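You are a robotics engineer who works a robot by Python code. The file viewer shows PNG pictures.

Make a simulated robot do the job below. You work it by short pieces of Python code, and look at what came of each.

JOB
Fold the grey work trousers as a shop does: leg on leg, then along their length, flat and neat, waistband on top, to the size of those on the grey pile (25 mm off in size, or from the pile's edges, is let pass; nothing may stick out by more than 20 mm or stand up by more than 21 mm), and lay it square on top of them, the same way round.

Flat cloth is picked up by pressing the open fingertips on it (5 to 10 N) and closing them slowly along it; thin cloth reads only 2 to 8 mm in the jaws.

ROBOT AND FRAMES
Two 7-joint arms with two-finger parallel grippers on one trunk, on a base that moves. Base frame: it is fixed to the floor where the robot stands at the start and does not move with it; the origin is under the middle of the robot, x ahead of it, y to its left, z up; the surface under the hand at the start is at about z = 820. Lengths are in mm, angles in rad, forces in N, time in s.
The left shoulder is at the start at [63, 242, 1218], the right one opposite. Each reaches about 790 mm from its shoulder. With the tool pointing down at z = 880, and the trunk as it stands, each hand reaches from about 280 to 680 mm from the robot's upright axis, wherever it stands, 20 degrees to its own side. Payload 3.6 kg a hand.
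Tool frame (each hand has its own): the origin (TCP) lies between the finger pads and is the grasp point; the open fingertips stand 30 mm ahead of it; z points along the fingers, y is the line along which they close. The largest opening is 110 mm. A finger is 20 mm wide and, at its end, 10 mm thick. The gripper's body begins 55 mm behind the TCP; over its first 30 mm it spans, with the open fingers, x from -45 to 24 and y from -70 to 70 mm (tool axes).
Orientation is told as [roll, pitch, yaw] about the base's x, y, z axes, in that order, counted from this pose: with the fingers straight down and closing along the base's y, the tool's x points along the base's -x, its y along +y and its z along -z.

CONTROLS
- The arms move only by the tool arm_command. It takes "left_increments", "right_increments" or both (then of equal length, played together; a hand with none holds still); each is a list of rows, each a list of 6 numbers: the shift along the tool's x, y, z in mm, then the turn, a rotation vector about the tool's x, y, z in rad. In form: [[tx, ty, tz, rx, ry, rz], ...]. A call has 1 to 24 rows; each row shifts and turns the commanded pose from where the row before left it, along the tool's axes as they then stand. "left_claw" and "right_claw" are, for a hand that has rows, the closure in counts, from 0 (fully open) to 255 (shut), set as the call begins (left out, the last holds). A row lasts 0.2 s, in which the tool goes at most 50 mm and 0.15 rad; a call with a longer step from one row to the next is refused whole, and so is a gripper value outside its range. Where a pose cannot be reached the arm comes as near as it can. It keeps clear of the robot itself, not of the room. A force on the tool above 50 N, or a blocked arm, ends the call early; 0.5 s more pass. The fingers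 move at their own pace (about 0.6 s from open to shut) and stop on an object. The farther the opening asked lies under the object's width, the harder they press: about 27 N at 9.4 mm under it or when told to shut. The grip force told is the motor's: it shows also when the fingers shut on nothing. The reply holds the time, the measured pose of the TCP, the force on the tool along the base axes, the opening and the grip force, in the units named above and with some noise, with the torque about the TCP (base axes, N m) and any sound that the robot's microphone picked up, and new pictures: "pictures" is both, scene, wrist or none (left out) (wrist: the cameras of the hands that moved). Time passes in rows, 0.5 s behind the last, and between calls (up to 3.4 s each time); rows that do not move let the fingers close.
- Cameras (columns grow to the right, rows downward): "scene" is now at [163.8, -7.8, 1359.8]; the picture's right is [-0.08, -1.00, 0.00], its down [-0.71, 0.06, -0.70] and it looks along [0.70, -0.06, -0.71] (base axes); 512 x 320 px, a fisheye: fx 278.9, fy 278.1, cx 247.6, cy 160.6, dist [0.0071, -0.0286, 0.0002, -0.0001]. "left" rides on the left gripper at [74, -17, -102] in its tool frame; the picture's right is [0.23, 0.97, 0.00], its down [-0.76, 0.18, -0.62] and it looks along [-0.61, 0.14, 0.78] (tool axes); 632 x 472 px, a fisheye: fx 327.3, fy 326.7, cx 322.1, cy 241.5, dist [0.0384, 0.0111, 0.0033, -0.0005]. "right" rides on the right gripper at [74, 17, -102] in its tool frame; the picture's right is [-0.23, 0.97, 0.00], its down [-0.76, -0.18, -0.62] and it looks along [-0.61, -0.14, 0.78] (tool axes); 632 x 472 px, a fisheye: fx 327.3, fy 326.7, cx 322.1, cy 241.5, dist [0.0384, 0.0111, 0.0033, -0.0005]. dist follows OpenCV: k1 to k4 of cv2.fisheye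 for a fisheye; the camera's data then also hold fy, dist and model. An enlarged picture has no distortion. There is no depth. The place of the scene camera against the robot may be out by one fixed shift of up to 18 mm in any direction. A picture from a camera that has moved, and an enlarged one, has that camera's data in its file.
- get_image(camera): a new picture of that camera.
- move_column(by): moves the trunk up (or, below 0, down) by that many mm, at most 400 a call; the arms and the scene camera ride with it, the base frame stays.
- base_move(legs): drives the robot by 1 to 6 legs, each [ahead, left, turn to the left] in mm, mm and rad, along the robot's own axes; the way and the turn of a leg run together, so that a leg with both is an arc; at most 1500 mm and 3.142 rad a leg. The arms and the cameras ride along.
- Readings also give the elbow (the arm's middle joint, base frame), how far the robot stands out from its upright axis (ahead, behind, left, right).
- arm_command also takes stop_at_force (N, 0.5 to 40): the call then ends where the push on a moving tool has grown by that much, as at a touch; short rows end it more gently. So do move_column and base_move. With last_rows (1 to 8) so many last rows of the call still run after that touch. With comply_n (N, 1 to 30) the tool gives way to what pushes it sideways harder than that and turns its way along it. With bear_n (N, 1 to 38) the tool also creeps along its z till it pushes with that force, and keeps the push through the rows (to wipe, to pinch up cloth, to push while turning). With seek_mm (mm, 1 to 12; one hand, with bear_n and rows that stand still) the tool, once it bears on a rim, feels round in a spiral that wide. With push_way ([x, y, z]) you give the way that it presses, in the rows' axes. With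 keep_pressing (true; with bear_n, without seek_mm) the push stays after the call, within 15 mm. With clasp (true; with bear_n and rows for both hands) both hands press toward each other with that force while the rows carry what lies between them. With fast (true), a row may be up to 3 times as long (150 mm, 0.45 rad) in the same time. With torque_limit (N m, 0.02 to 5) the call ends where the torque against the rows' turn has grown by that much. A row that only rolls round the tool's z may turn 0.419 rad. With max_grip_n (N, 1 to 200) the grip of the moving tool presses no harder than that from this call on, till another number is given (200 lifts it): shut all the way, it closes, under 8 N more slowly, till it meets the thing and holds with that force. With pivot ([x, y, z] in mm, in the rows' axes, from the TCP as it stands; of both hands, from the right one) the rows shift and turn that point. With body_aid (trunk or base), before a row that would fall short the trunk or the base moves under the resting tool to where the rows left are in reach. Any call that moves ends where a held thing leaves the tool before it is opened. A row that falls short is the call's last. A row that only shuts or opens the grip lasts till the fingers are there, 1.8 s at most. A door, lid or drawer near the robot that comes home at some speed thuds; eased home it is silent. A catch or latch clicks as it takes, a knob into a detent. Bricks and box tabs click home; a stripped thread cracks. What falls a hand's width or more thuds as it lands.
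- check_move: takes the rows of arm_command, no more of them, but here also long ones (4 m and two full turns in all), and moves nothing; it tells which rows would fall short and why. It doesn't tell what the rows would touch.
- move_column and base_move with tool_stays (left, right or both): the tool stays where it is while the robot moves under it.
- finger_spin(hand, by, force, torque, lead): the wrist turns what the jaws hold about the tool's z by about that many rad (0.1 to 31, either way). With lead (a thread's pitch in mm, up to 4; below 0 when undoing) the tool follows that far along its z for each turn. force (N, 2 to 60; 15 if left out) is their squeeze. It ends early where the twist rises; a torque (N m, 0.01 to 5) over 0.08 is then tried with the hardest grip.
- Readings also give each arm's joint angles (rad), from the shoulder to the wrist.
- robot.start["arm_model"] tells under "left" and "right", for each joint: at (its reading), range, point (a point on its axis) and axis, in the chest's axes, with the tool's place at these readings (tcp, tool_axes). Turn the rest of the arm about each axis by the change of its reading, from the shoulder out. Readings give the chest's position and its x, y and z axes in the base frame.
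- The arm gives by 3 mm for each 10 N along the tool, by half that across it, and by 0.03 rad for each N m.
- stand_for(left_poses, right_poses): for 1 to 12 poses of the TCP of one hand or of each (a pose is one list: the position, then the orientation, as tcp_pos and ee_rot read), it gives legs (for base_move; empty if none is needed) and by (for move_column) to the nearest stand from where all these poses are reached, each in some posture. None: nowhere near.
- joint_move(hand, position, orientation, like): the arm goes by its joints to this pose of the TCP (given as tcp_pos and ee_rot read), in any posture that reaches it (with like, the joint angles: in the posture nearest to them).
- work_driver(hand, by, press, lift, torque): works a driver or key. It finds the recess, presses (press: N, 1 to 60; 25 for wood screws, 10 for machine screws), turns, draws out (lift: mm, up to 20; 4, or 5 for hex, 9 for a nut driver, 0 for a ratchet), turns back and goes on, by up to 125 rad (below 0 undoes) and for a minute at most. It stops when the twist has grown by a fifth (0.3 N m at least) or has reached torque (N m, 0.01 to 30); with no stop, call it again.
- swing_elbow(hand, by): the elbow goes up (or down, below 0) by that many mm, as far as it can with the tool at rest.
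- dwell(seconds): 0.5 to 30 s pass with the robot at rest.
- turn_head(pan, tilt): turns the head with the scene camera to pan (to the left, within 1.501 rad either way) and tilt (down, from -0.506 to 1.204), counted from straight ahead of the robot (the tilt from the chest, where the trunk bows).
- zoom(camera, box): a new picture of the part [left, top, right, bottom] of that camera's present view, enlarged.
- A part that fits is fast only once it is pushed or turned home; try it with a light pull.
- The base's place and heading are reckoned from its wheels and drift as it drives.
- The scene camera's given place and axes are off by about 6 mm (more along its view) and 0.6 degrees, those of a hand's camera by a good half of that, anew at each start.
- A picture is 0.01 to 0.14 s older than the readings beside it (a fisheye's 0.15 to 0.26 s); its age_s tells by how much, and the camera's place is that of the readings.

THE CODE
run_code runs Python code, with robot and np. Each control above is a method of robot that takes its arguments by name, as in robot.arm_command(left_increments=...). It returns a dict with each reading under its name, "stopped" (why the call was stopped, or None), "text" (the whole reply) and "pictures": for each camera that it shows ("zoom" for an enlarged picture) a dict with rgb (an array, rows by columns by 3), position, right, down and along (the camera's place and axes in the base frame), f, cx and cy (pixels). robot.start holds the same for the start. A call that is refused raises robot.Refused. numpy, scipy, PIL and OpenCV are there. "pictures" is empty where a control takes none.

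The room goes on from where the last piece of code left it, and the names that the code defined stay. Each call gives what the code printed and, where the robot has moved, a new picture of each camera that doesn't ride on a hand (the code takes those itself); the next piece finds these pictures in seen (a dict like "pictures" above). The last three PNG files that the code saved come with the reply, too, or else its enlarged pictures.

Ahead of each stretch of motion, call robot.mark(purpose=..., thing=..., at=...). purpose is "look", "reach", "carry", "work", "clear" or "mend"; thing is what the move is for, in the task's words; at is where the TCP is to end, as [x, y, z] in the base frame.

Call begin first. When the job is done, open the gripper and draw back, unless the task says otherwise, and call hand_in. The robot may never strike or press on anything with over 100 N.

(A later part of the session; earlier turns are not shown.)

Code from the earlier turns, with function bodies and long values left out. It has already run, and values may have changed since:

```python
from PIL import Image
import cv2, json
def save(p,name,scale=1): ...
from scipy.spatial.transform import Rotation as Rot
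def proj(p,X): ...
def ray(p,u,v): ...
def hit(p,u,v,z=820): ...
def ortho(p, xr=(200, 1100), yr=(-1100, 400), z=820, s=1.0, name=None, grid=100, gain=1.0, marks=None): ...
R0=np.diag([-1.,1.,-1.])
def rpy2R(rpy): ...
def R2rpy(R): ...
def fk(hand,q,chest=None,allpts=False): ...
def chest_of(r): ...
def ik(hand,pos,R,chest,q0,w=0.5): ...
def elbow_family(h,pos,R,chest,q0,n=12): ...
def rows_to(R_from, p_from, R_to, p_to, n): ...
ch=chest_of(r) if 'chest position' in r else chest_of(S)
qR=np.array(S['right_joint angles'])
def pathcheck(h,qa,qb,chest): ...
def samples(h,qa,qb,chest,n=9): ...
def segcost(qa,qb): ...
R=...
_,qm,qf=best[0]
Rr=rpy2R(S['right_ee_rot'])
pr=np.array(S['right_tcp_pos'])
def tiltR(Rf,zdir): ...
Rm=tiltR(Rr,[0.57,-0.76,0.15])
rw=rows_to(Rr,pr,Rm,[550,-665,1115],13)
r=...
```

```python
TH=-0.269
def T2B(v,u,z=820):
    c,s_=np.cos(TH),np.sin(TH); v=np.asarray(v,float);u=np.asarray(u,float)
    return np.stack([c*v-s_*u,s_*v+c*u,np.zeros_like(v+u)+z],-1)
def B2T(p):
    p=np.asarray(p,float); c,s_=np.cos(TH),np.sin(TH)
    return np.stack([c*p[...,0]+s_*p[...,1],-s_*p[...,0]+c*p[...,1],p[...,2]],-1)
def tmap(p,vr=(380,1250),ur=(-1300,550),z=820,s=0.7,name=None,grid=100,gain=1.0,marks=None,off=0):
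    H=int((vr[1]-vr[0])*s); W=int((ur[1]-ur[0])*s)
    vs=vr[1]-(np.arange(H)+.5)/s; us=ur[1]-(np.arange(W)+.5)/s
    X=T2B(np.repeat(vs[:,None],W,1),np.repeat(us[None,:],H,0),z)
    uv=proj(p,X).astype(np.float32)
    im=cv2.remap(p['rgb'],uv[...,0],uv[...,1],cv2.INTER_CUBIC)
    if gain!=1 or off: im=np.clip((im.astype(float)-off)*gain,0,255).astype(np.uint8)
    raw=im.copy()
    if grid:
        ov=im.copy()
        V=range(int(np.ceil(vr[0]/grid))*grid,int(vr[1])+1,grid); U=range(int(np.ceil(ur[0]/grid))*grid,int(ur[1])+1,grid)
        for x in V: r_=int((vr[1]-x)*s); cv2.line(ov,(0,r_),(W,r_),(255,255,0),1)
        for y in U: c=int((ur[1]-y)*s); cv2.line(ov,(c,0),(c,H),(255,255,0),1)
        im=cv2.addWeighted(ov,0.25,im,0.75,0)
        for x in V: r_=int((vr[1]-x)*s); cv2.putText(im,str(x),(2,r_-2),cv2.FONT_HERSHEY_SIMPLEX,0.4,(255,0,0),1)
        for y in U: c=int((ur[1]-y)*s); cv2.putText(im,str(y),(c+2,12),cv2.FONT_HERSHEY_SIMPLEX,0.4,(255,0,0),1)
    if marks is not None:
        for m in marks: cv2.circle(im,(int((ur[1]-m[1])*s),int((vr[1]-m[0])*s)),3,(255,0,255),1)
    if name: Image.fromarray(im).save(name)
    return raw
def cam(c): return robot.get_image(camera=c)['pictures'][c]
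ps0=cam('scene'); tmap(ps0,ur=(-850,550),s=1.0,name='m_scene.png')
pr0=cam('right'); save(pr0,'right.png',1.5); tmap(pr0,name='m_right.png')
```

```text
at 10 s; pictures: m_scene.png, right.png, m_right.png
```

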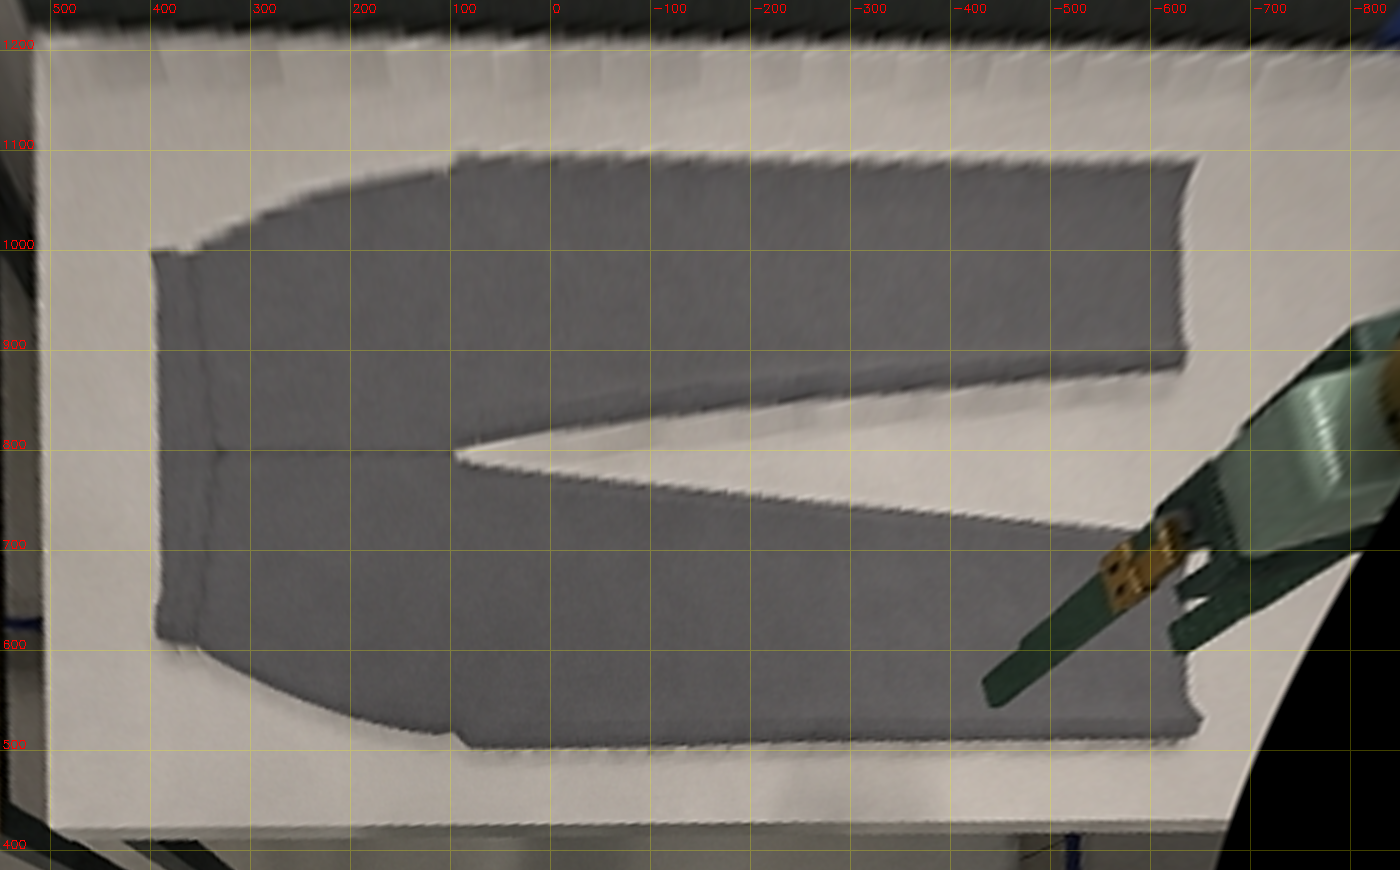

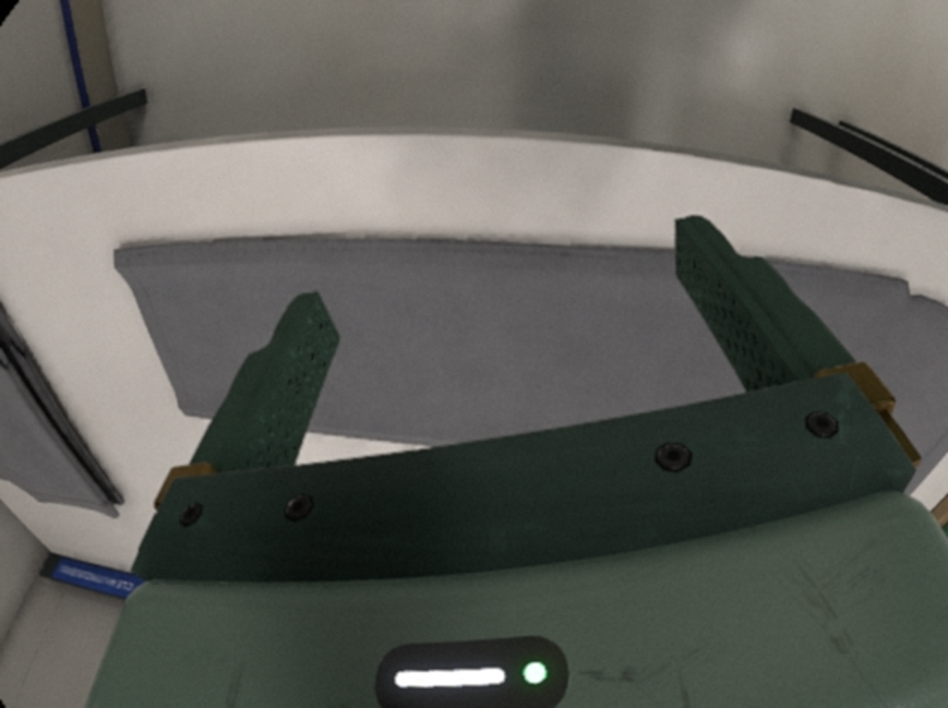

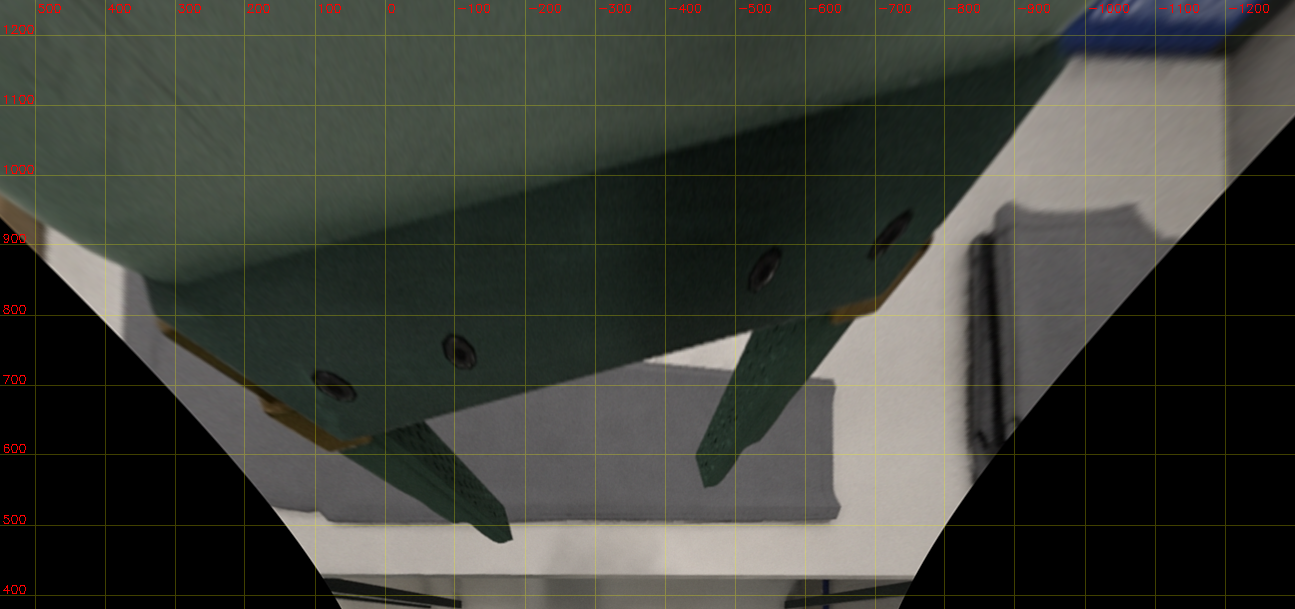

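```python
def pose(v,u,z,roll=0,pitch=0,yaw=0): return [*map(float,T2B(v,u,z)),roll,pitch,yaw+TH]
for L,Rp in [([pose(975,360,850)],[pose(1065,-600,850)]),
             ([pose(975,360,850,0,-0.5)],[pose(1065,-600,850,0,-0.5)]),
             ([pose(1060,120,850)],[pose(1065,-500,850)]),
             ([pose(1060,100,850)],None),
             ([pose(900,100,850)],None),
             ([pose(700,240,850)],None),
             ]:
    kw={}
    if L: kw['left_poses']=L
    if Rp: kw['right_poses']=Rp
    print(robot.stand_for(**kw)['text'])
z=robot.zoom(camera='scene',box=[140,80,300,230])['pictures']['zoom']; save(z,'z1.png')
z=robot.zoom(camera='right',box=[0,190,130,370])['pictures']['zoom']; save(z,'z2.png')
z=robot.zoom(camera='right',box=[60,140,200,300])['pictures']['zoom']; save(z,'z3.png')
```

```text
legs: None
by: None
legs: None
by: None
legs: None
by: None
legs: [[300.0, 0.0, 0.0], [0.0, 0.0, -1.571]]
by: -100.0
legs: [[225.0, -225.0, 0.0], [0.0, 0.0, -0.524]]
by: -100.0
legs: [[150.0, -75.0, 0.0]]
by: -200.0
at 10 s; pictures: scene, z1.png, z2.png, z3.png
```

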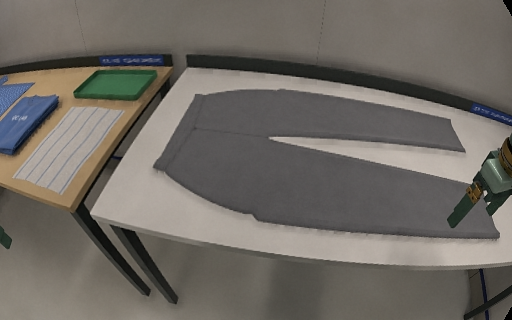

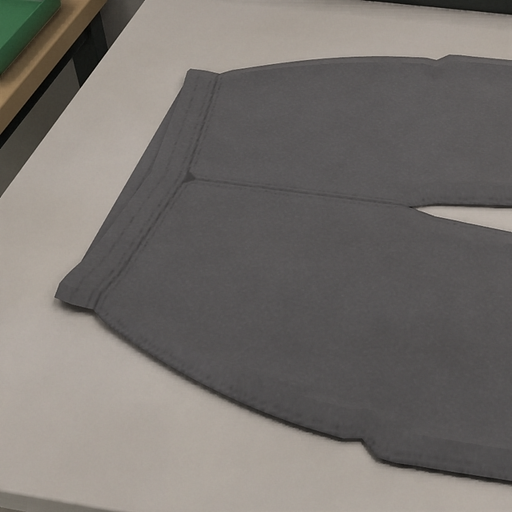

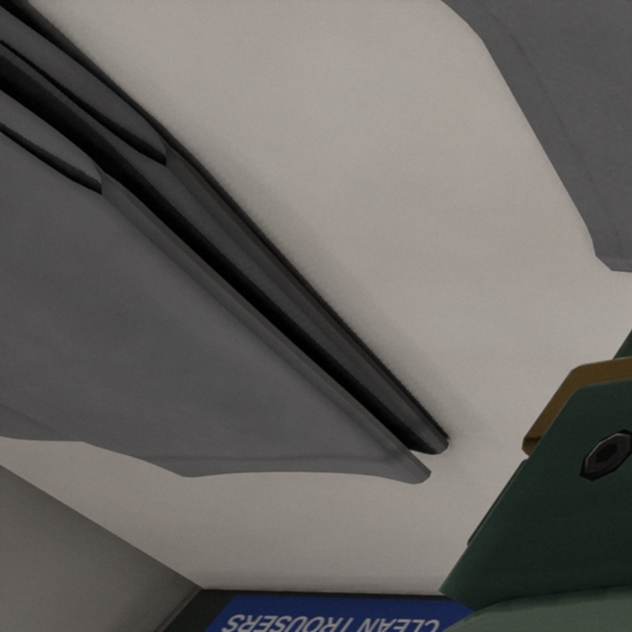

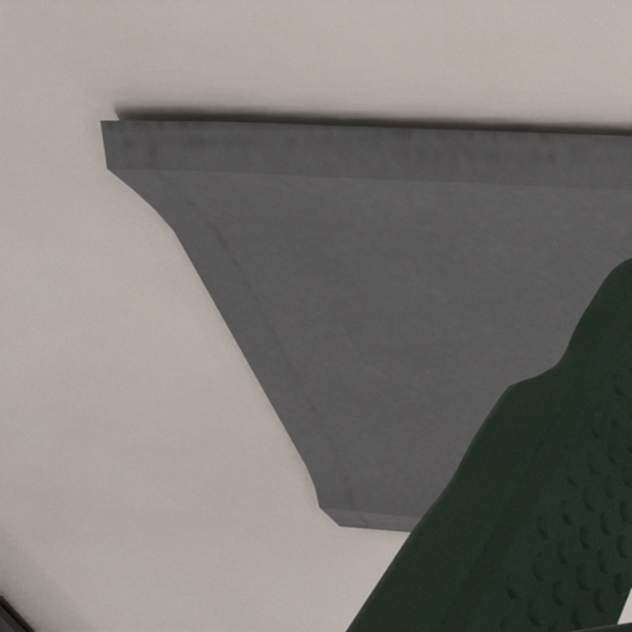

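```python
for x in range(620,960,30):
    a=robot.stand_for(left_poses=[[x,242,850,0,0,0]])
    b=robot.stand_for(left_poses=[[x,242,850,0,0,0]],right_poses=[[x,-242,850,0,0,0]])
    print(x,a['legs'],a['by'],'|',b['legs'],b['by'])
pl=np.array([330,430,1050.])
for x in range(620,960,40):
    rw=rows_to(rpy2R([0,0,0]),pl,rpy2R([0,0,0]),[x,242,850],2)
    print(x,robot.check_move(left_increments=rw)['text'])
```

```text
620 [] -200.0 | [] -200.0
650 [[75.0, 0.0, 0.0]] -100.0 | [[150.0, 0.0, 0.0]] 0.0
680 [[75.0, 0.0, 0.0]] -200.0 | [[75.0, 0.0, 0.0]] -200.0
710 [[150.0, 0.0, 0.0]] -100.0 | [[150.0, 0.0, 0.0]] -100.0
740 [[150.0, 0.0, 0.0]] -200.0 | [[150.0, 0.0, 0.0]] -200.0
770 [[150.0, 0.0, 0.0]] -200.0 | [[150.0, 0.0, 0.0]] -200.0
800 [[225.0, 0.0, 0.0]] -100.0 | [[300.0, 0.0, 0.0]] 0.0
830 [[300.0, 75.0, 0.0]] -100.0 | [[300.0, 75.0, 0.0]] -100.0
860 [[300.0, 75.0, 0.0]] -100.0 | [[300.0, 75.0, 0.0]] -100.0
890 [[375.0, 0.0, 0.0]] 0.0 | [[375.0, 0.0, 0.0]] 0.0
920 [[300.0, 75.0, 0.0], [0.0, 0.0, -0.262]] -100.0 | [[375.0, 0.0, 0.0]] 0.0
950 [[375.0, 0.0, 0.0], [0.0, 0.0, -0.262]] 0.0 | [[375.0, 0.0, 0.0]] 0.0
620 every row is in reach
660 left hand would fall short: row 2 (row 2: the arm is stretched; short by 23.0 mm and 0.0 rad; the last pose is in reach with the trunk moved by -150.0 mm; with body_aid the robot looks for a place from which the rows are in reach)
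700 left hand would fall short: row 2 (row 2: the arm is stretched; short by 66.0 mm and 0.0 rad; the last pose is in reach with the trunk moved by -250.0 mm; with body_aid the robot looks for a place from which the rows are in reach)
740 left hand would fall short: row 2 (row 2: the arm is stretched; short by 109.0 mm and 0.0 rad; the last pose is in reach with the trunk moved by -200.0 mm; with body_aid the robot looks for a place from which the rows are in reach)
780 left hand would fall short: row 2 (row 2: the arm is stretched; short by 151.0 mm and 0.0 rad; no clear posture reaches the last pose from here; it does with the base 100.0 mm ahead and 0.0 to the left and the trunk moved by -300.0; with body_aid the robot looks for a place from which the rows are in reach)
820 left hand would fall short: row 2 (row 2: the arm is stretched; short by 192.0 mm and 0.0 rad; no clear posture reaches the last pose from here; it does with the base 100.0 mm ahead and 0.0 to the left and the trunk moved by -300.0; with body_aid the robot looks for a place from which the rows are in reach)
860 left hand would fall short: row 2 (row 2: the arm is stretched; short by 233.0 mm and 0.0 rad; no clear posture reaches the last pose from here; it does with the base 200.0 mm ahead and 0.0 to the left and the trunk moved by -150.0; with body_aid the robot looks for a place from which the rows are in reach)
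900 left hand would fall short: row 2 (row 2: the arm is stretched; short by 274.0 mm and 0.0 rad; no clear posture reaches the last pose from here; it does with the base 200.0 mm ahead and 0.0 to the left and the trunk moved by -300.0; with body_aid the robot looks for a place from which the rows are in reach)
940 left hand would fall short: row 2 (row 2: the arm is stretched; short by 314.0 mm and 0.0 rad; no clear posture reaches the last pose from here; it does with the base 300.0 mm ahead and 0.0 to the left and the trunk moved by -150.0; with body_aid the robot looks for a place from which the rows are in reach)
at 10 s; pictures: scene
```

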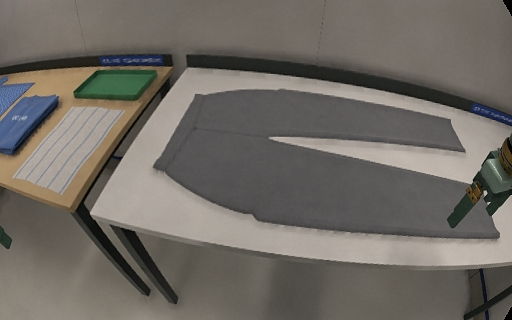

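```python
robot.mark(purpose="look",thing="room between the robot and the table",at=[330,430,1050])
r=robot.turn_head(pan=-0.27,tilt=1.2)
pd=r['pictures']['scene']; print({k:v for k,v in pd.items() if k!='rgb'})
save(pd,'down.png',2)
```

```text
{'position': array([ 127.6,  -17.3, 1326.7]), 'right': array([-2.680e-01, -9.634e-01,  1.000e-04]), 'down': array([-0.8982,  0.2498, -0.3616]), 'along': array([ 0.3484, -0.097 , -0.9323]), 'f': 278.9, 'cx': 247.6, 'cy': 160.6, 'fy': 278.1, 'dist': array([ 0.0071, -0.0286,  0.0002, -0.0001]), 'model': 'fisheye', 'age_s': 0.204}
at 11 s; pictures: scene, down.png
```

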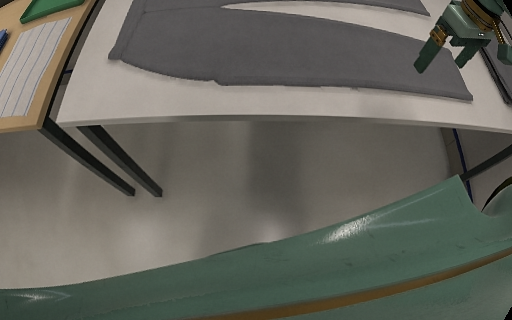

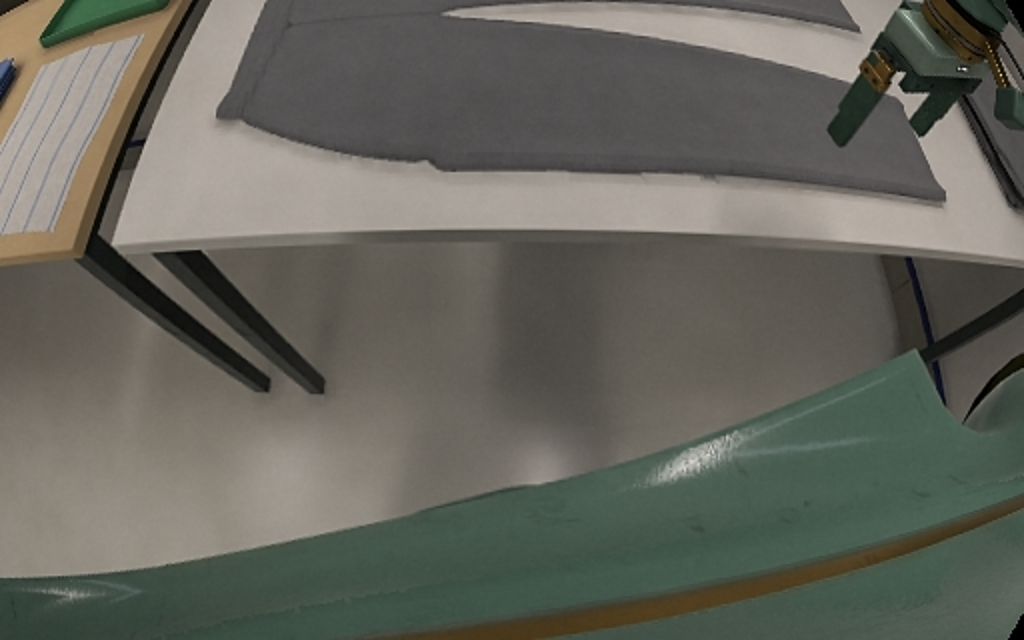

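```python
tmap(pd,vr=(-400,1400),ur=(-2000,1000),z=0,s=0.4,name='f1.png',grid=200)
tmap(pr0,vr=(-400,1400),ur=(-2000,1000),z=0,s=0.4,name='f2.png',grid=200)
pl0=cam('left'); save(pl0,'left.png',1.5)
for v in [200,240,260,300,340]: print(v, B2T(hit(pd,247,247,820)),B2T(hit(pd,247,247,0)))
```

```text
200 [157.79417158  18.19077362 820.        ] [206.64340748  19.73898135   0.        ]
240 [157.79417158  18.19077362 820.        ] [206.64340748  19.73898135   0.        ]
260 [157.79417158  18.19077362 820.        ] [206.64340748  19.73898135   0.        ]
300 [157.79417158  18.19077362 820.        ] [206.64340748  19.73898135   0.        ]
340 [157.79417158  18.19077362 820.        ] [206.64340748  19.73898135   0.        ]
at 11 s; pictures: f1.png, f2.png, left.png
```

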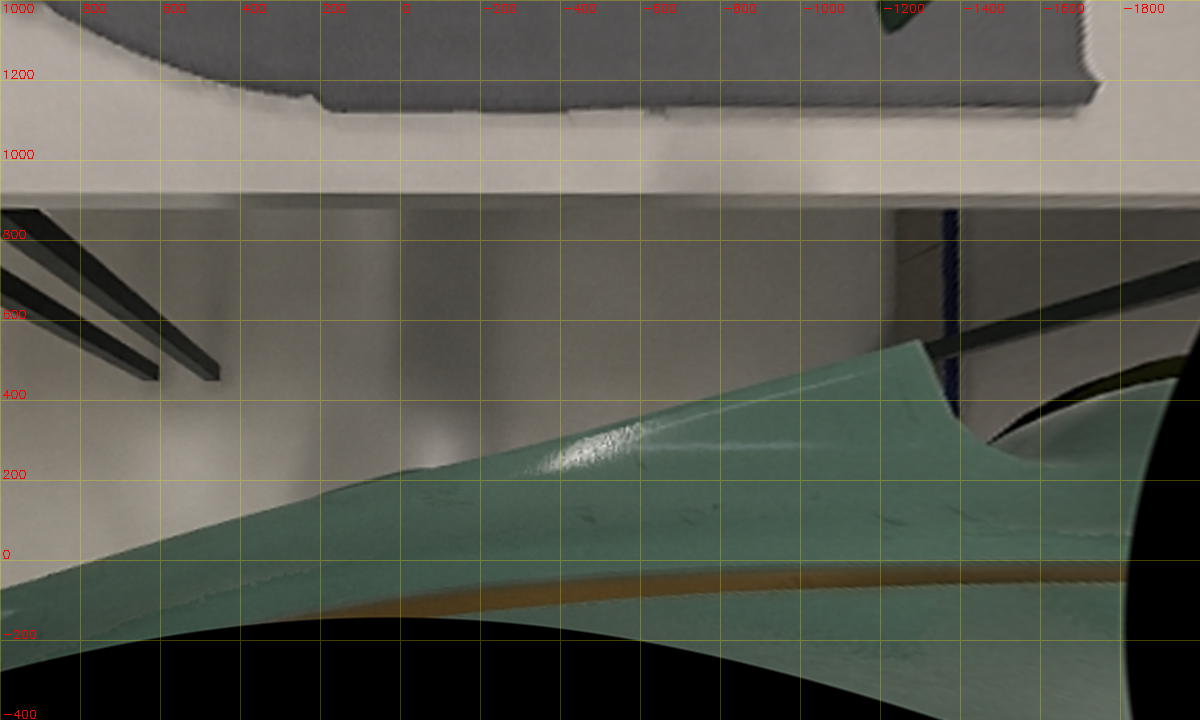

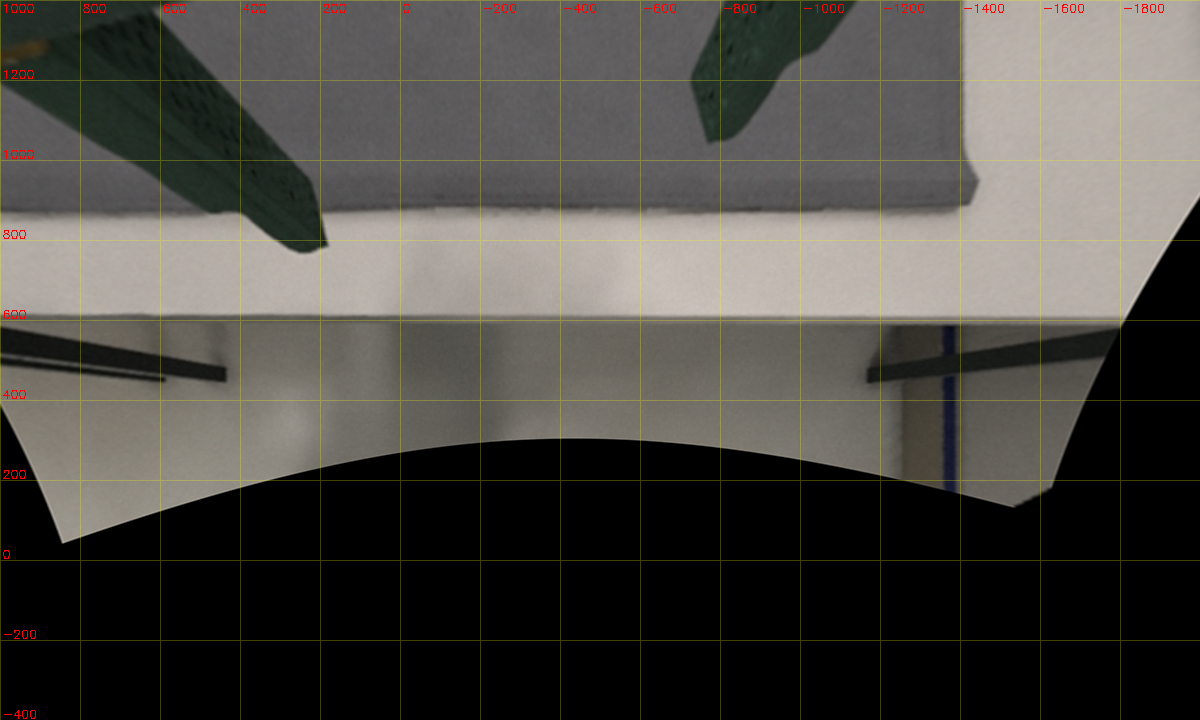

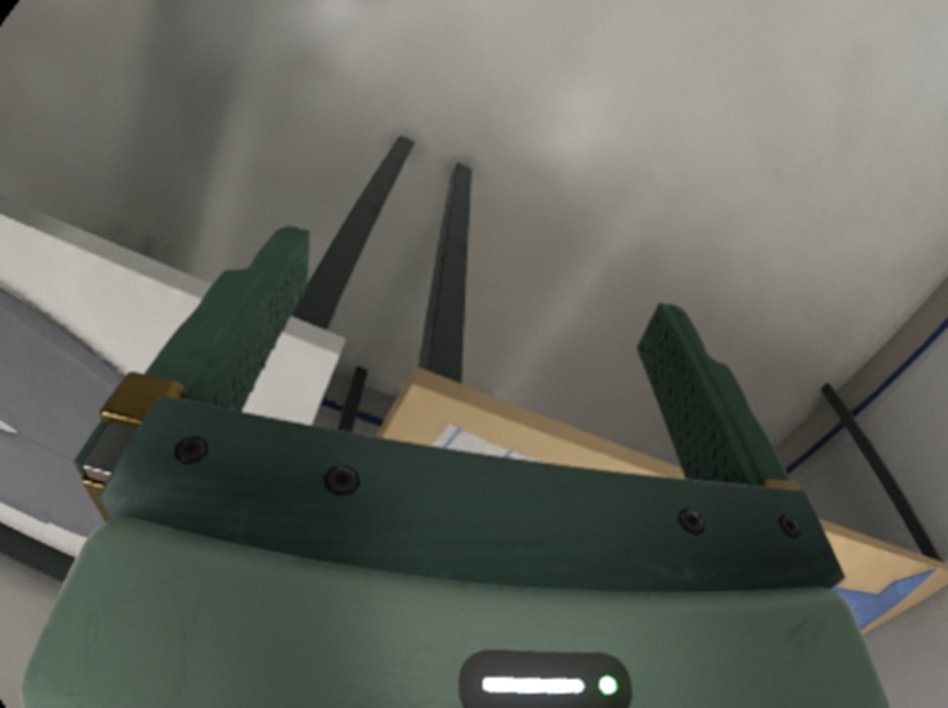

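```python
def state():
    return robot.dwell(seconds=0.5)
last=r
def cur(h,r=None):
    r=r or last
    return np.array(r[h+'_tcp_pos']),rpy2R(r[h+'_ee_rot'])
def path_rows(p0,R0_,wps):
    rows=[];p=np.array(p0,float);R=R0_
    for (pp,RR,n) in wps:
        rows+=rows_to(R,p,RR,pp,n); p=np.array(pp,float);R=RR
    return rows
print(last.keys())
p0,Rl=cur('left')
for z in [820,950,700]:
    # tool level, pointing to the right (-y), slim side towards the trunk
    Rp=np.array([[1,0,0],[0,0,-1.],[0,1,0]])  # x fwd, y up, z -y
    wps=[([330,0,z],Rp,2)]+[([x,0,z],Rp,1) for x in range(310,-30,-20)]
    t=robot.check_move(left_increments=path_rows(p0,Rl,wps))['text']
    print(z,t[:700])
```

```text
dict_keys(['stopped', 'text', 'time_s', 'left_tcp_pos', 'left_ee_rot', 'left_force', 'left_torque', 'left_width', 'left_gripper_force', 'left_joint angles', 'left_elbow', 'right_tcp_pos', 'right_ee_rot', 'right_force', 'right_torque', 'right_width', 'right_gripper_force', 'right_joint angles', 'right_elbow', 'trunk travel left (down, up)', 'robot x, y, heading', 'stands out', 'chest position', 'chest axes', 'head pan, tilt', 'pictures'])
820 left hand would fall short: row 1, 15, 16, 17, 18, 19 (row 1: joint 5 at its end (1 is at the shoulder); short by 9.0 mm and 0.052 rad; no clear posture reaches the last pose from here; it does with the base 100.0 mm ahead and 0.0 to the left; with body_aid the robot looks for a place from which the rows are in reach)
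950 left hand would fall short: row 1, 2, 3, 4, 5, 6, 7, 8, 9, 10, 11, 12, 13, 14, 15, 16, 17, 18, 19 (row 1: joint 5 at its end (1 is at the shoulder); short by 78.0 mm and 0.541 rad; no clear posture reaches the last pose from here; it does with the base 100.0 mm ahead and 0.0 to the left and the trunk moved by 150.0; with body_aid the robot looks for a place from which the rows are in reach)
700 left hand would fall short: row 11, 12, 13, 14, 15, 16, 17, 18, 19 (row 11: the arm would meet the robot's body; short by 9.0 mm and 0.0 rad; no clear posture reaches the last pose from here; it does with the base 100.0 mm ahead and 0.0 to the left and the trunk moved by -300.0; with body_aid the robot looks for a place from which the rows are in reach)
at 11 s; pictures: scene
```

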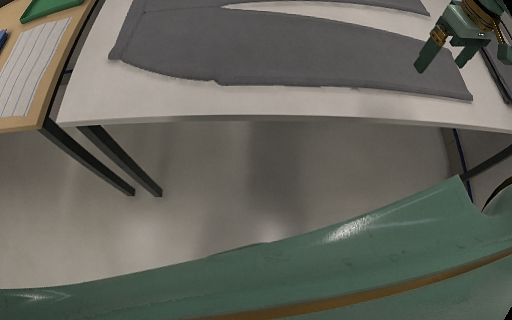

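```python
def show(a):
    if a['legs'] is None: return None
    x=np.zeros(3)
    for l in a['legs']: x+=l
    return B2T([x[0],x[1],0])[:2].round(),round(x[2]-TH,2),a['by']
for v in range(860,1120,30):
    a=robot.stand_for(left_poses=[pose(v,100,850)],right_poses=[pose(v,-384,850)])
    b=robot.stand_for(left_poses=[pose(v-70,320,850,0,0,-1.57)],right_poses=[pose(v,-590,850,0,0,1.57)])
    c=robot.stand_for(left_poses=[pose(v-70,320,850,0,-0.6,0)],right_poses=[pose(v,-590,850,0,-0.6,0)])
    print(v,show(a),show(b),show(c))
print(rpy2R([0,-0.6,0])[:,2])
```

```text
860 (array([ 349., -137.]), np.float64(0.01), 0.0) (array([ 349., -137.]), np.float64(0.27), 0.0) (array([ 184., -105.]), np.float64(0.27), -200.0)
890 (array([ 349., -137.]), np.float64(0.01), 0.0) (array([ 349., -137.]), np.float64(0.01), 0.0) (array([257., -85.]), np.float64(0.27), -100.0)
920 (array([ 349., -137.]), np.float64(0.01), 0.0) None (array([ 349., -137.]), np.float64(0.27), 0.0)
950 (array([ 349., -137.]), np.float64(0.01), 0.0) None (array([ 349., -137.]), np.float64(0.27), 0.0)
980 None None (array([ 349., -137.]), np.float64(0.01), 0.0)
1010 None None (array([ 349., -137.]), np.float64(0.01), 0.0)
1040 None None None
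1070 None None None
1100 None None None
[ 0.56464247  0.         -0.82533561]
at 11 s; pictures: scene
```

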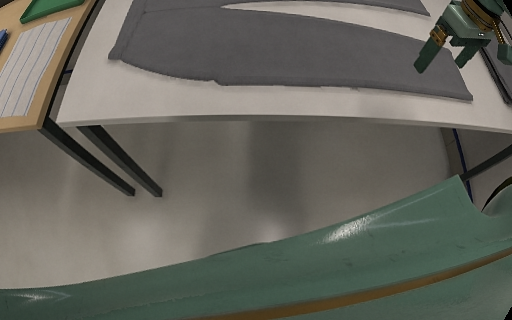

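```python
import time
robot.mark(purpose="reach",thing="far leg of the grey work trousers",at=[330,430,970])
last=robot.move_column(by=-80)
print(last['text'])
p0,Rl=cur('left')
def probe(z,y=0):
    # fingers pointing at the trunk, closing along y
    out=[]
    Rp=np.array([[1,0,0],[0,0,-1.],[0,1,0]])
    xs=list(range(220,0,-10))
    wps=[([330,y,z],Rp,2)]+[([x,y,z],Rp,1) for x in xs]
    t=robot.check_move(left_increments=path_rows(p0,Rl,wps))['text']
    return t[:230]
for z in [820,760,700,620]:
    print(z,probe(z))
```

```text
time_s: 13.1
left_tcp_pos: [329.5, 430.3, 971.3]
left_ee_rot: [0.005, 0.003, -0.004]
left_force: [0.0, 0.2, 0.0]
left_torque: [-0.02, 0.0, 0.0]
left_width: 109.9
left_gripper_force: 0.1
left_joint angles: [0.974, 1.794, -0.791, 2.269, 2.246, -1.782, 1.084]
left_elbow: [69.0, 549.9, 1186.1]
right_tcp_pos: [329.7, -431.0, 970.7]
right_ee_rot: [-0.002, 0.003, 0.0]
right_force: [-0.2, 0.0, -0.1]
right_torque: [-0.01, -0.03, 0.0]
right_width: 109.9
right_gripper_force: 0.1
right_joint angles: [-0.496, 1.367, 0.878, 2.265, 2.393, -2.283, 1.379]
right_elbow: [76.9, -552.2, 1093.0]
trunk travel left (down, up): [-253.0, 510.0]
robot x, y, heading: [-2.4, 1.7, -0.001]
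stands out: [390.0, 270.0, 620.0, 620.0]
chest position: [68.8, -0.1, 1140.6]
chest axes: [[0.9815, -0.0001, -0.1916], [0.0001, 1.0, -0.0001], [0.1916, 0.0, 0.9815]]
head pan, tilt: [-0.271, 1.201]
820 left hand would fall short: row 1, 2, 3, 4, 5, 6, 7, 8, 9, 10, 11, 12, 13, 14, 15, 16, 17, 18, 19, 20, 21, 22, 23, 24 (row 1: joint 4 at its end (1 is at the shoulder); short by 176.0 mm and 1.204 rad; no clear posture reaches the
760 left hand would fall short: row 1, 2, 3, 4, 5, 6, 7, 8, 9, 10, 11, 12, 13, 14, 15, 16, 17, 18, 19, 20, 21, 22, 23, 24 (row 1: joint 4 at its end (1 is at the shoulder); short by 185.0 mm and 1.204 rad; no clear posture reaches the
700 left hand would fall short: row 1, 2, 3, 4, 5, 6, 7, 8, 9, 10, 11, 12, 13, 14, 15, 16, 17, 18, 19, 20, 21, 22, 23, 24 (row 1: joint 4 at its end (1 is at the shoulder); short by 195.0 mm and 1.187 rad; no clear posture reaches the
620 left hand would fall short: row 1, 2, 3, 4, 5, 6, 7, 8, 9, 10, 11, 12, 13, 14, 15, 16, 17, 18, 19, 20, 21, 22, 23, 24 (row 1: joint 4 at its end (1 is at the shoulder); short by 211.0 mm and 1.187 rad; no clear posture reaches the
at 13 s; pictures: scene
```

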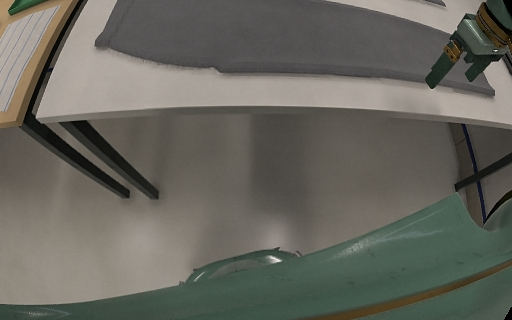

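```python
def probe2(h,z,R,y=0,x0=260,step=12):
    p0,Rl=cur(h)
    xs=[x0-step*i for i in range(20)]
    wps=[([330,y*0.5+(200 if h=='left' else -200),z+40],Rl,1),([x0+20,y,z],R,3)]+[([x,y,z],R,1) for x in xs]
    t=robot.check_move(**{h+'_increments':path_rows(p0,Rl,wps)})['text']
    import re
    m=re.search(r'\(row (\d+): ([^;]*); short by ([\d.]+)',t)
    if not m: return t
    k=int(m.group(1)); return (xs[k-5] if k>=5 else 'early',m.group(2),m.group(3))
for z in [900,850,800,750,700,650]:
    print(z,probe2('left',z,rpy2R([0,0,-1.57])),probe2('left',z,rpy2R([0,0.6,-0.0])),probe2('left',z,Rot.from_euler('y',0.9).as_matrix()@rpy2R([0,0,-1.57])))
pd2=cam('scene'); print(pd2['position'])
for z in [300,500,600,700,820]: print(z,hit(pd2,245,250,z).round(),hit(pd2,185,283,z).round(),hit(pd2,298,252,z).round())
z=robot.zoom(camera='scene',box=[160,200,320,320])['pictures']['zoom']; save(z,'z1.png')
```

```text
900 (260, "the arm would meet the robot's body", '18.0') (224, "the arm would meet the robot's body", '9.0') (248, "the arm would meet the robot's body", '12.0')
850 (248, "the arm would meet the robot's body", '12.0') (224, "the arm would meet the robot's body", '8.0') (224, "the arm would meet the robot's body", '6.0')
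800 (248, "the arm would meet the robot's body", '12.0') (212, "the arm would meet the robot's body", '9.0') (176, "the arm would meet the robot's body", '8.0')
750 (236, "the arm would meet the robot's body", '14.0') (188, "the arm would meet the robot's body", '9.0') (116, "the arm would meet the robot's body", '5.0')
700 (224, "the arm would meet the robot's body", '3.0') (140, "the arm would meet the robot's body", '12.0') (104, "the arm would meet the robot's body", '12.0')
650 (188, "the arm would meet the robot's body", '3.0') (104, "the arm would meet the robot's body", '14.0') (164, "the arm would meet the robot's body", '4.0')
[ 160.8  -17.3 1244.8]
300 [208. -21. 300.] [147. 204. 300.] [ 150. -190.  300.]
500 [198. -20. 500.] [150. 157. 500.] [ 153. -154.  500.]
600 [193. -20. 600.] [151. 133. 600.] [ 154. -135.  600.]
700 [188. -20. 700.] [153. 110. 700.] [ 155. -117.  700.]
820 [182. -19. 820.] [154.  82. 820.] [156. -95. 820.]
at 13 s; pictures: scene, z1.png
```

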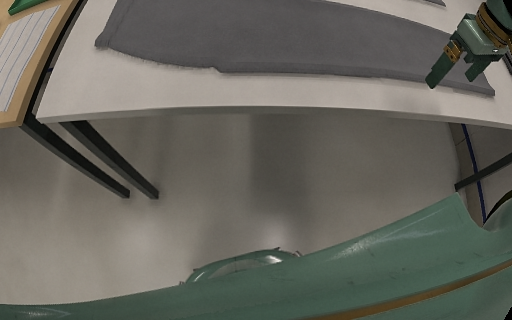

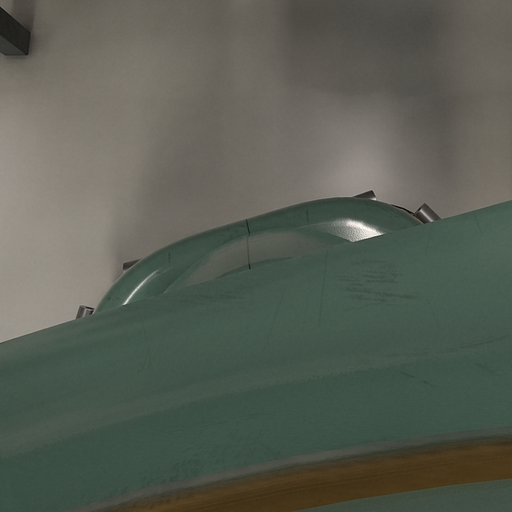

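```python
def leg_to(v,u,head):
    x,y,h=last['robot x, y, heading']
    t=T2B(v,u)[:2]-np.array([x,y]); c,s_=np.cos(h),np.sin(h)
    d=np.array([c*t[0]+s_*t[1],-s_*t[0]+c*t[1]]); th=head+TH-h
    if abs(th)>1e-4:
        A=np.array([[np.sin(th)/th,-(1-np.cos(th))/th],[(1-np.cos(th))/th,np.sin(th)/th]]); d=np.linalg.solve(A,d)
    return [float(d[0]),float(d[1]),float(th)]
def st(r=None):
    r=r or last
    x,y,h=r['robot x, y, heading']
    print('t',r['time_s'],'stopped',r['stopped'],'base',B2T([x,y,0])[:2].round(),round(h-TH,3),'chest z',r['chest position'][2])
    for hh in ['left','right']:
        print(' ',hh,B2T(r[hh+'_tcp_pos']).round(1),'F',r[hh+'_force'],'T',r[hh+'_torque'],'w',r[hh+'_width'],'g',r[hh+'_gripper_force'],'q',r[hh+'_joint angles'],'el',B2T(r[hh+'_elbow']).round())
    for k in r:
        if 'sound' in k or 'heard' in k: print(k,r[k])
robot.mark(purpose="reach",thing="far leg of the grey work trousers",at=T2B(625,-618,970).tolist())
last=robot.turn_head(pan=0.0,tilt=0.85)
lg=leg_to(290,-188,0); print(lg)
last=robot.base_move(legs=[lg]); st()
ps1=cam('scene'); save(ps1,'scene.png',2); tmap(ps1,ur=(-850,550),s=1.0,name='m_scene.png')
```

```text
[265.6849568499346, -227.09900666580722, -0.268]
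t 17.9 stopped None base [ 295. -189.] 0.016 chest z 1140.6
  left [622.8 242.  970. ] F [0.4, 0.2, -0.1] T [-0.03, 0.04, -0.01] w 109.9 g 0.1 q [0.976, 1.792, -0.794, 2.269, 2.244, -1.782, 1.086] el [ 360.  360. 1186.]
  right [ 629.9 -618.5  970. ] F [-0.2, 0.0, -0.1] T [-0.01, -0.02, 0.0] w 109.9 g 0.1 q [-0.494, 1.36, 0.881, 2.274, 2.388, -2.283, 1.381] el [ 377. -742. 1092.]
at 18 s; pictures: scene, scene.png, m_scene.png
```

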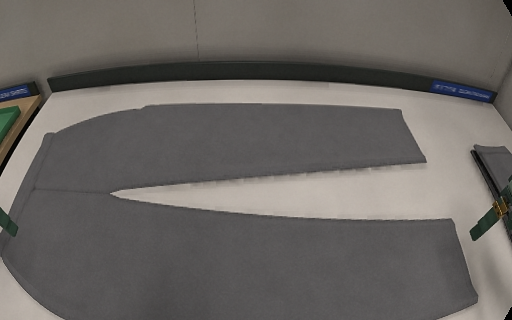

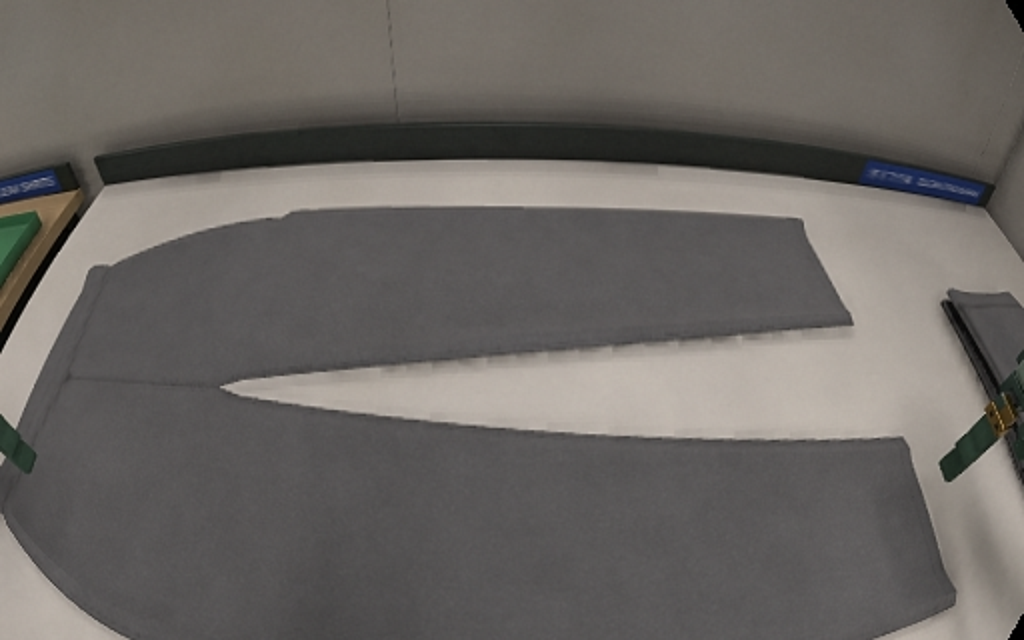

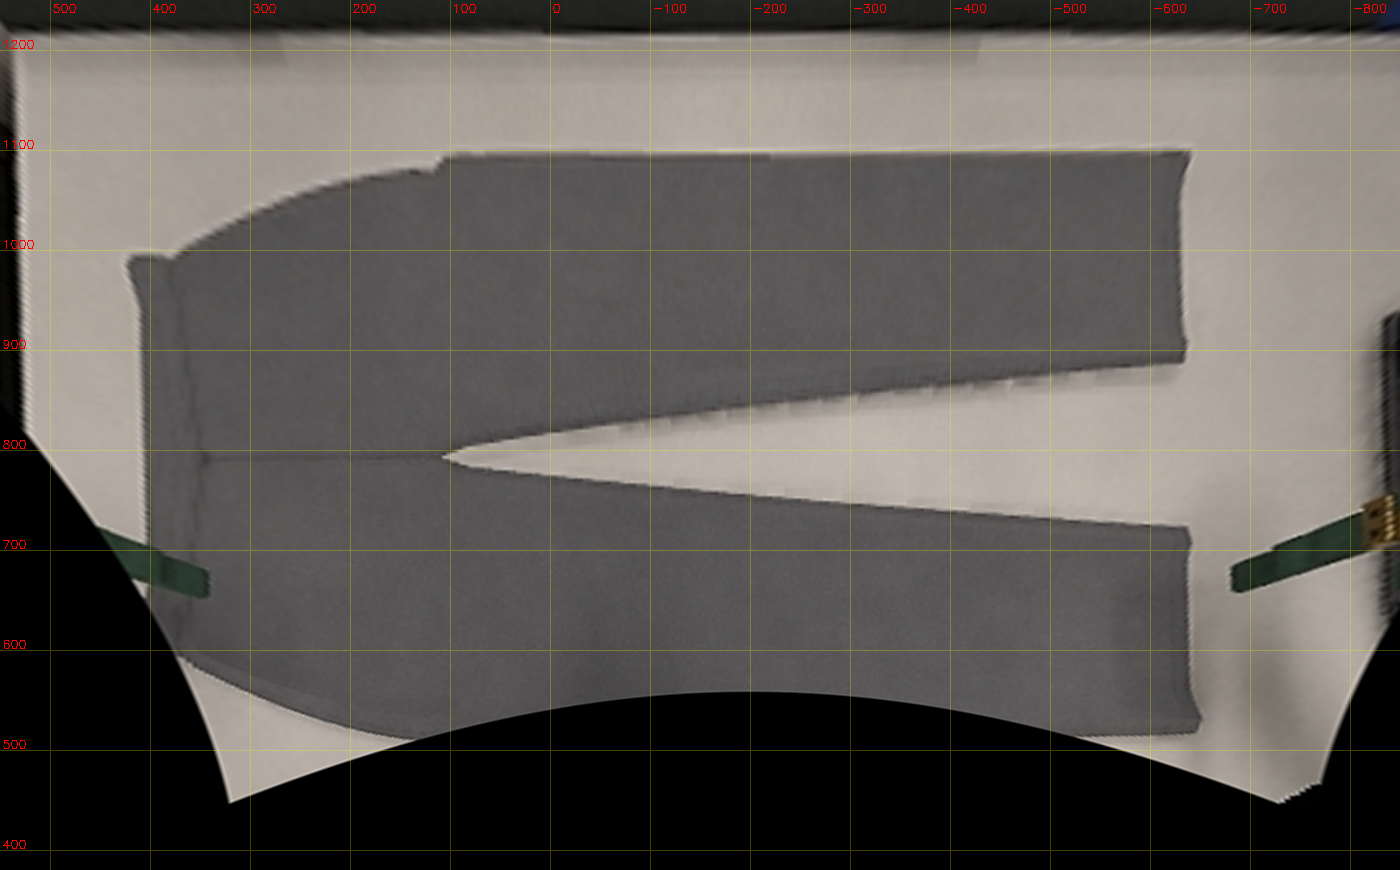

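```python
def Rz(a): return Rot.from_euler('z',a).as_matrix()
def Ry(a): return Rot.from_euler('y',a).as_matrix()
def Rx(a): return Rot.from_euler('x',a).as_matrix()
def ORI(tilt=0,spin=0,az=0):
    # tool leans by tilt so as to point towards azimuth az (table frame, 0 = away from robot); spin about own axis (as yaw)
    return Rz(TH+az)@Ry(-tilt)@Rz(spin)@R0
def tcp_from_tip(v,u,z,R): return T2B(v,u,z)-30*R[:,2]
def tip(h,r=None):
    p,R=cur(h,r); return B2T(p+30*R[:,2])
def rows_from(h,poses,start=None):
    p,R=start if start is not None else cur(h)
    rows=[]
    for pp,RR in poses:
        rows.append([*map(float,R.T@(pp-p)),*map(float,Rot.from_matrix(R.T@RR).as_rotvec())]); p,R=pp,RR
    return rows
def param_path(keys,n,ease=False):
    # keys: list of [v,u,z,tilt,spin,az] for the fingertip point; n rows, evenly by weighted length
    K=np.array(keys,float); d=np.diff(K,axis=0)
    w=np.maximum(np.linalg.norm(d[:,:3],axis=1)/50,np.linalg.norm(d[:,3:],axis=1)/0.15)+1e-6
    s=np.r_[0,np.cumsum(w)]/w.sum(); t=np.linspace(0,1,n+1)[1:]
    if ease: t=t-ease*np.sin(2*np.pi*t)/(2*np.pi)
    Q=np.stack([np.interp(t,s,K[:,i]) for i in range(6)],1)
    return q2poses(Q)
def q2poses(Q):
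    out=[]
    for q in Q:
        R=ORI(*q[3:6]); out.append((tcp_from_tip(q[0],q[1],q[2],R),R))
    return out
def maxstep(rows):
    a=np.array(rows); return np.linalg.norm(a[:,:3],axis=1).max().round(1),np.linalg.norm(a[:,3:],axis=1).max().round(3)
def follow(h,poses,q=None):
    q=np.array(last[h+'_joint angles']) if q is None else q; ch=chest_of(last); out=[]
    for pp,RR in poses:
        q,e=ik(h,pp,RR,ch,q,0.5); out.append((q.copy(),e,B2T(fk(h,q,ch,True)[2][3])))
    return out
PI=np.pi
tl,tr=tip('left'),tip('right')
for phl,phr in [(0.6,0.75),(0.65,0.8),(0.7,0.9)]:
    L=param_path([[*tl,0,0,0],[1015,305,870,phl,-PI,0]],23)+q2poses([[1025,305,826,phl,-PI,0]])
    Rr_=param_path([[*tr,0,0,0],[1080,-585,870,phr,PI,0]],23)+q2poses([[1088,-585,826,phr,PI,0]])
    rl,rr=rows_from('left',L),rows_from('right',Rr_)
    print(phl,phr,maxstep(rl),maxstep(rr),robot.check_move(left_increments=rl,right_increments=rr)['text'])
    for h,pp in [('left',L),('right',Rr_)]:
        q,e,el=follow(h,pp)[-1]; print(h,q.round(2),round(e,1),el.round())
```

```text
0.6 0.75 (np.float64(45.1), np.float64(0.146)) (np.float64(44.7), np.float64(0.14)) left hand would fall short: row 24 (row 24: joint 7 at its end (1 is at the shoulder); short by 11.0 mm and 0.0 rad; another posture of the arm reaches the last pose; with body_aid the robot looks for a place from which the rows are in reach)
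left [ 1.37  0.73 -1.13  0.69  1.57 -0.99 -2.98] 6.4 [ 616.  242. 1052.]
right [-1.13  2.55  0.47  1.11  1.72 -0.15 -2.37] 52.3 [ 653. -594. 1176.]
0.65 0.8 (np.float64(45.1), np.float64(0.147)) (np.float64(44.7), np.float64(0.141)) left hand would fall short: row 24 (row 24: joint 7 at its end (1 is at the shoulder); short by 6.0 mm and 0.0 rad; another posture of the arm reaches the last pose; with body_aid the robot looks for a place from which the rows are in reach)
left [ 1.35  0.77 -1.16  0.74  1.57 -0.91 -2.98] 4.8 [ 608.  251. 1050.]
right [-1.13  2.55  0.45  1.13  1.28 -0.11 -1.95] 50.7 [ 652. -594. 1176.]
0.7 0.9 (np.float64(45.1), np.float64(0.147)) (np.float64(44.7), np.float64(0.142)) left hand would fall short: row 24 (row 24: joint 7 at its end (1 is at the shoulder); short by 7.0 mm and 0.0 rad; another posture of the arm reaches the last pose; with body_aid the robot looks for a place from which the rows are in reach)
left [ 1.34  0.8  -1.2   0.8   1.57 -0.82 -2.98] 3.5 [ 600.  259. 1049.]
right [-1.13  2.55  0.42  1.16  0.14 -0.14 -0.78] 49.5 [ 652. -595. 1176.]
at 18 s; pictures: scene
```

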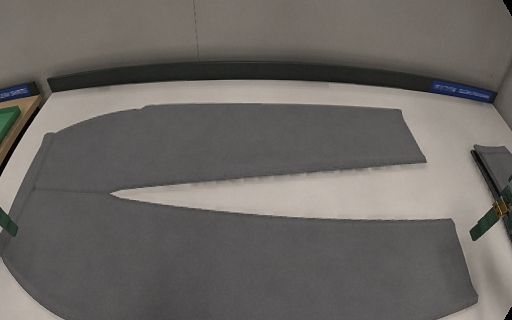

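```python
kL=[[*tl,0,0,0],[1005,297,880,0.65,-PI,0.45]]
kR=[[*tr,0,0,0],[1065,-588,880,0.78,PI,0]]
L=param_path(kL,23); Rr_=param_path(kR,23)
rl,rr=rows_from('left',L),rows_from('right',Rr_)
print(maxstep(rl),maxstep(rr))
# whole way in coarse rows
L2=param_path(kL,8)+q2poses([[1026,300,822,0.65,-PI,0.45]])
R2=param_path(kR,8)+q2poses([[1090,-588,822,0.78,PI,0]])
for a in np.linspace(0,PI,9)[1:]:
    t=a/PI
    L2+=q2poses([[793+225*np.cos(a),290,835+190*np.sin(a),0.65+0.45*t,-PI,0.45-0.8*t]])
    R2+=q2poses([[805+285*np.cos(a),-575,835+220*np.sin(a),0.78+0.35*t,PI,0]])
print(robot.check_move(left_increments=rows_from('left',L2),right_increments=rows_from('right',R2))['text'])
print(robot.check_move(left_increments=rl,right_increments=rr)['text'])
```

```text
(np.float64(16.6), np.float64(0.128)) (np.float64(18.5), np.float64(0.141))
right hand would fall short: row 14, 15, 16, 17 (row 14: joint 4 at its end (1 is at the shoulder); short by 67.0 mm and 0.035 rad; another posture of the arm reaches the last pose; with body_aid the robot looks for a place from which the rows are in reach)
every row is in reach
at 18 s; pictures: scene
```

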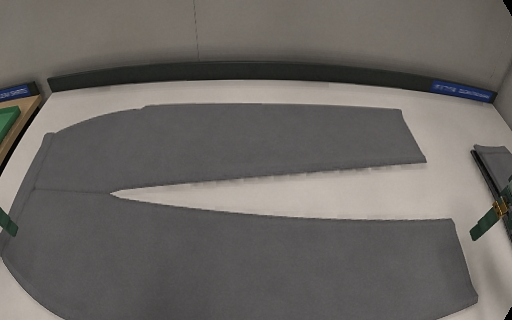

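```python
robot.mark(purpose="reach",thing="outer edge of the far trouser leg",at=L[-1][0].tolist())
last=robot.arm_command(left_increments=rl,right_increments=rr,left_claw=90,right_claw=90); st()
pl=cam('left'); pr_=cam('right')
im=np.hstack([pl['rgb'],pr_['rgb']]); Image.fromarray(im).save('hands.png')
tmap(pl,vr=(850,1150),ur=(100,480),z=826,s=2,grid=50,name='ml.png',marks=[tip('left')])
tmap(pr_,vr=(900,1200),ur=(-780,-400),z=826,s=2,grid=50,name='mr.png',marks=[tip('right')])
```

```text
t 23.8 stopped None base [ 295. -189.] 0.016 chest z 1140.5
  left [987.9 289.6 904.8] F [0.2, -0.2, 0.4] T [0.01, 0.07, 0.02] w 71.0 g 0.0 q [1.251, 0.787, -0.869, 1.108, 1.107, -1.363, -2.087] el [ 596.  259. 1038.]
  right [1043.8 -587.4  901. ] F [-0.4, 1.0, -0.2] T [-0.11, -0.06, -0.12] w 71.0 g 0.0 q [-1.162, 2.532, 0.613, 1.0, 2.033, -0.302, -2.698] el [ 652. -594. 1170.]
at 24 s; pictures: scene, hands.png, ml.png, mr.png
```

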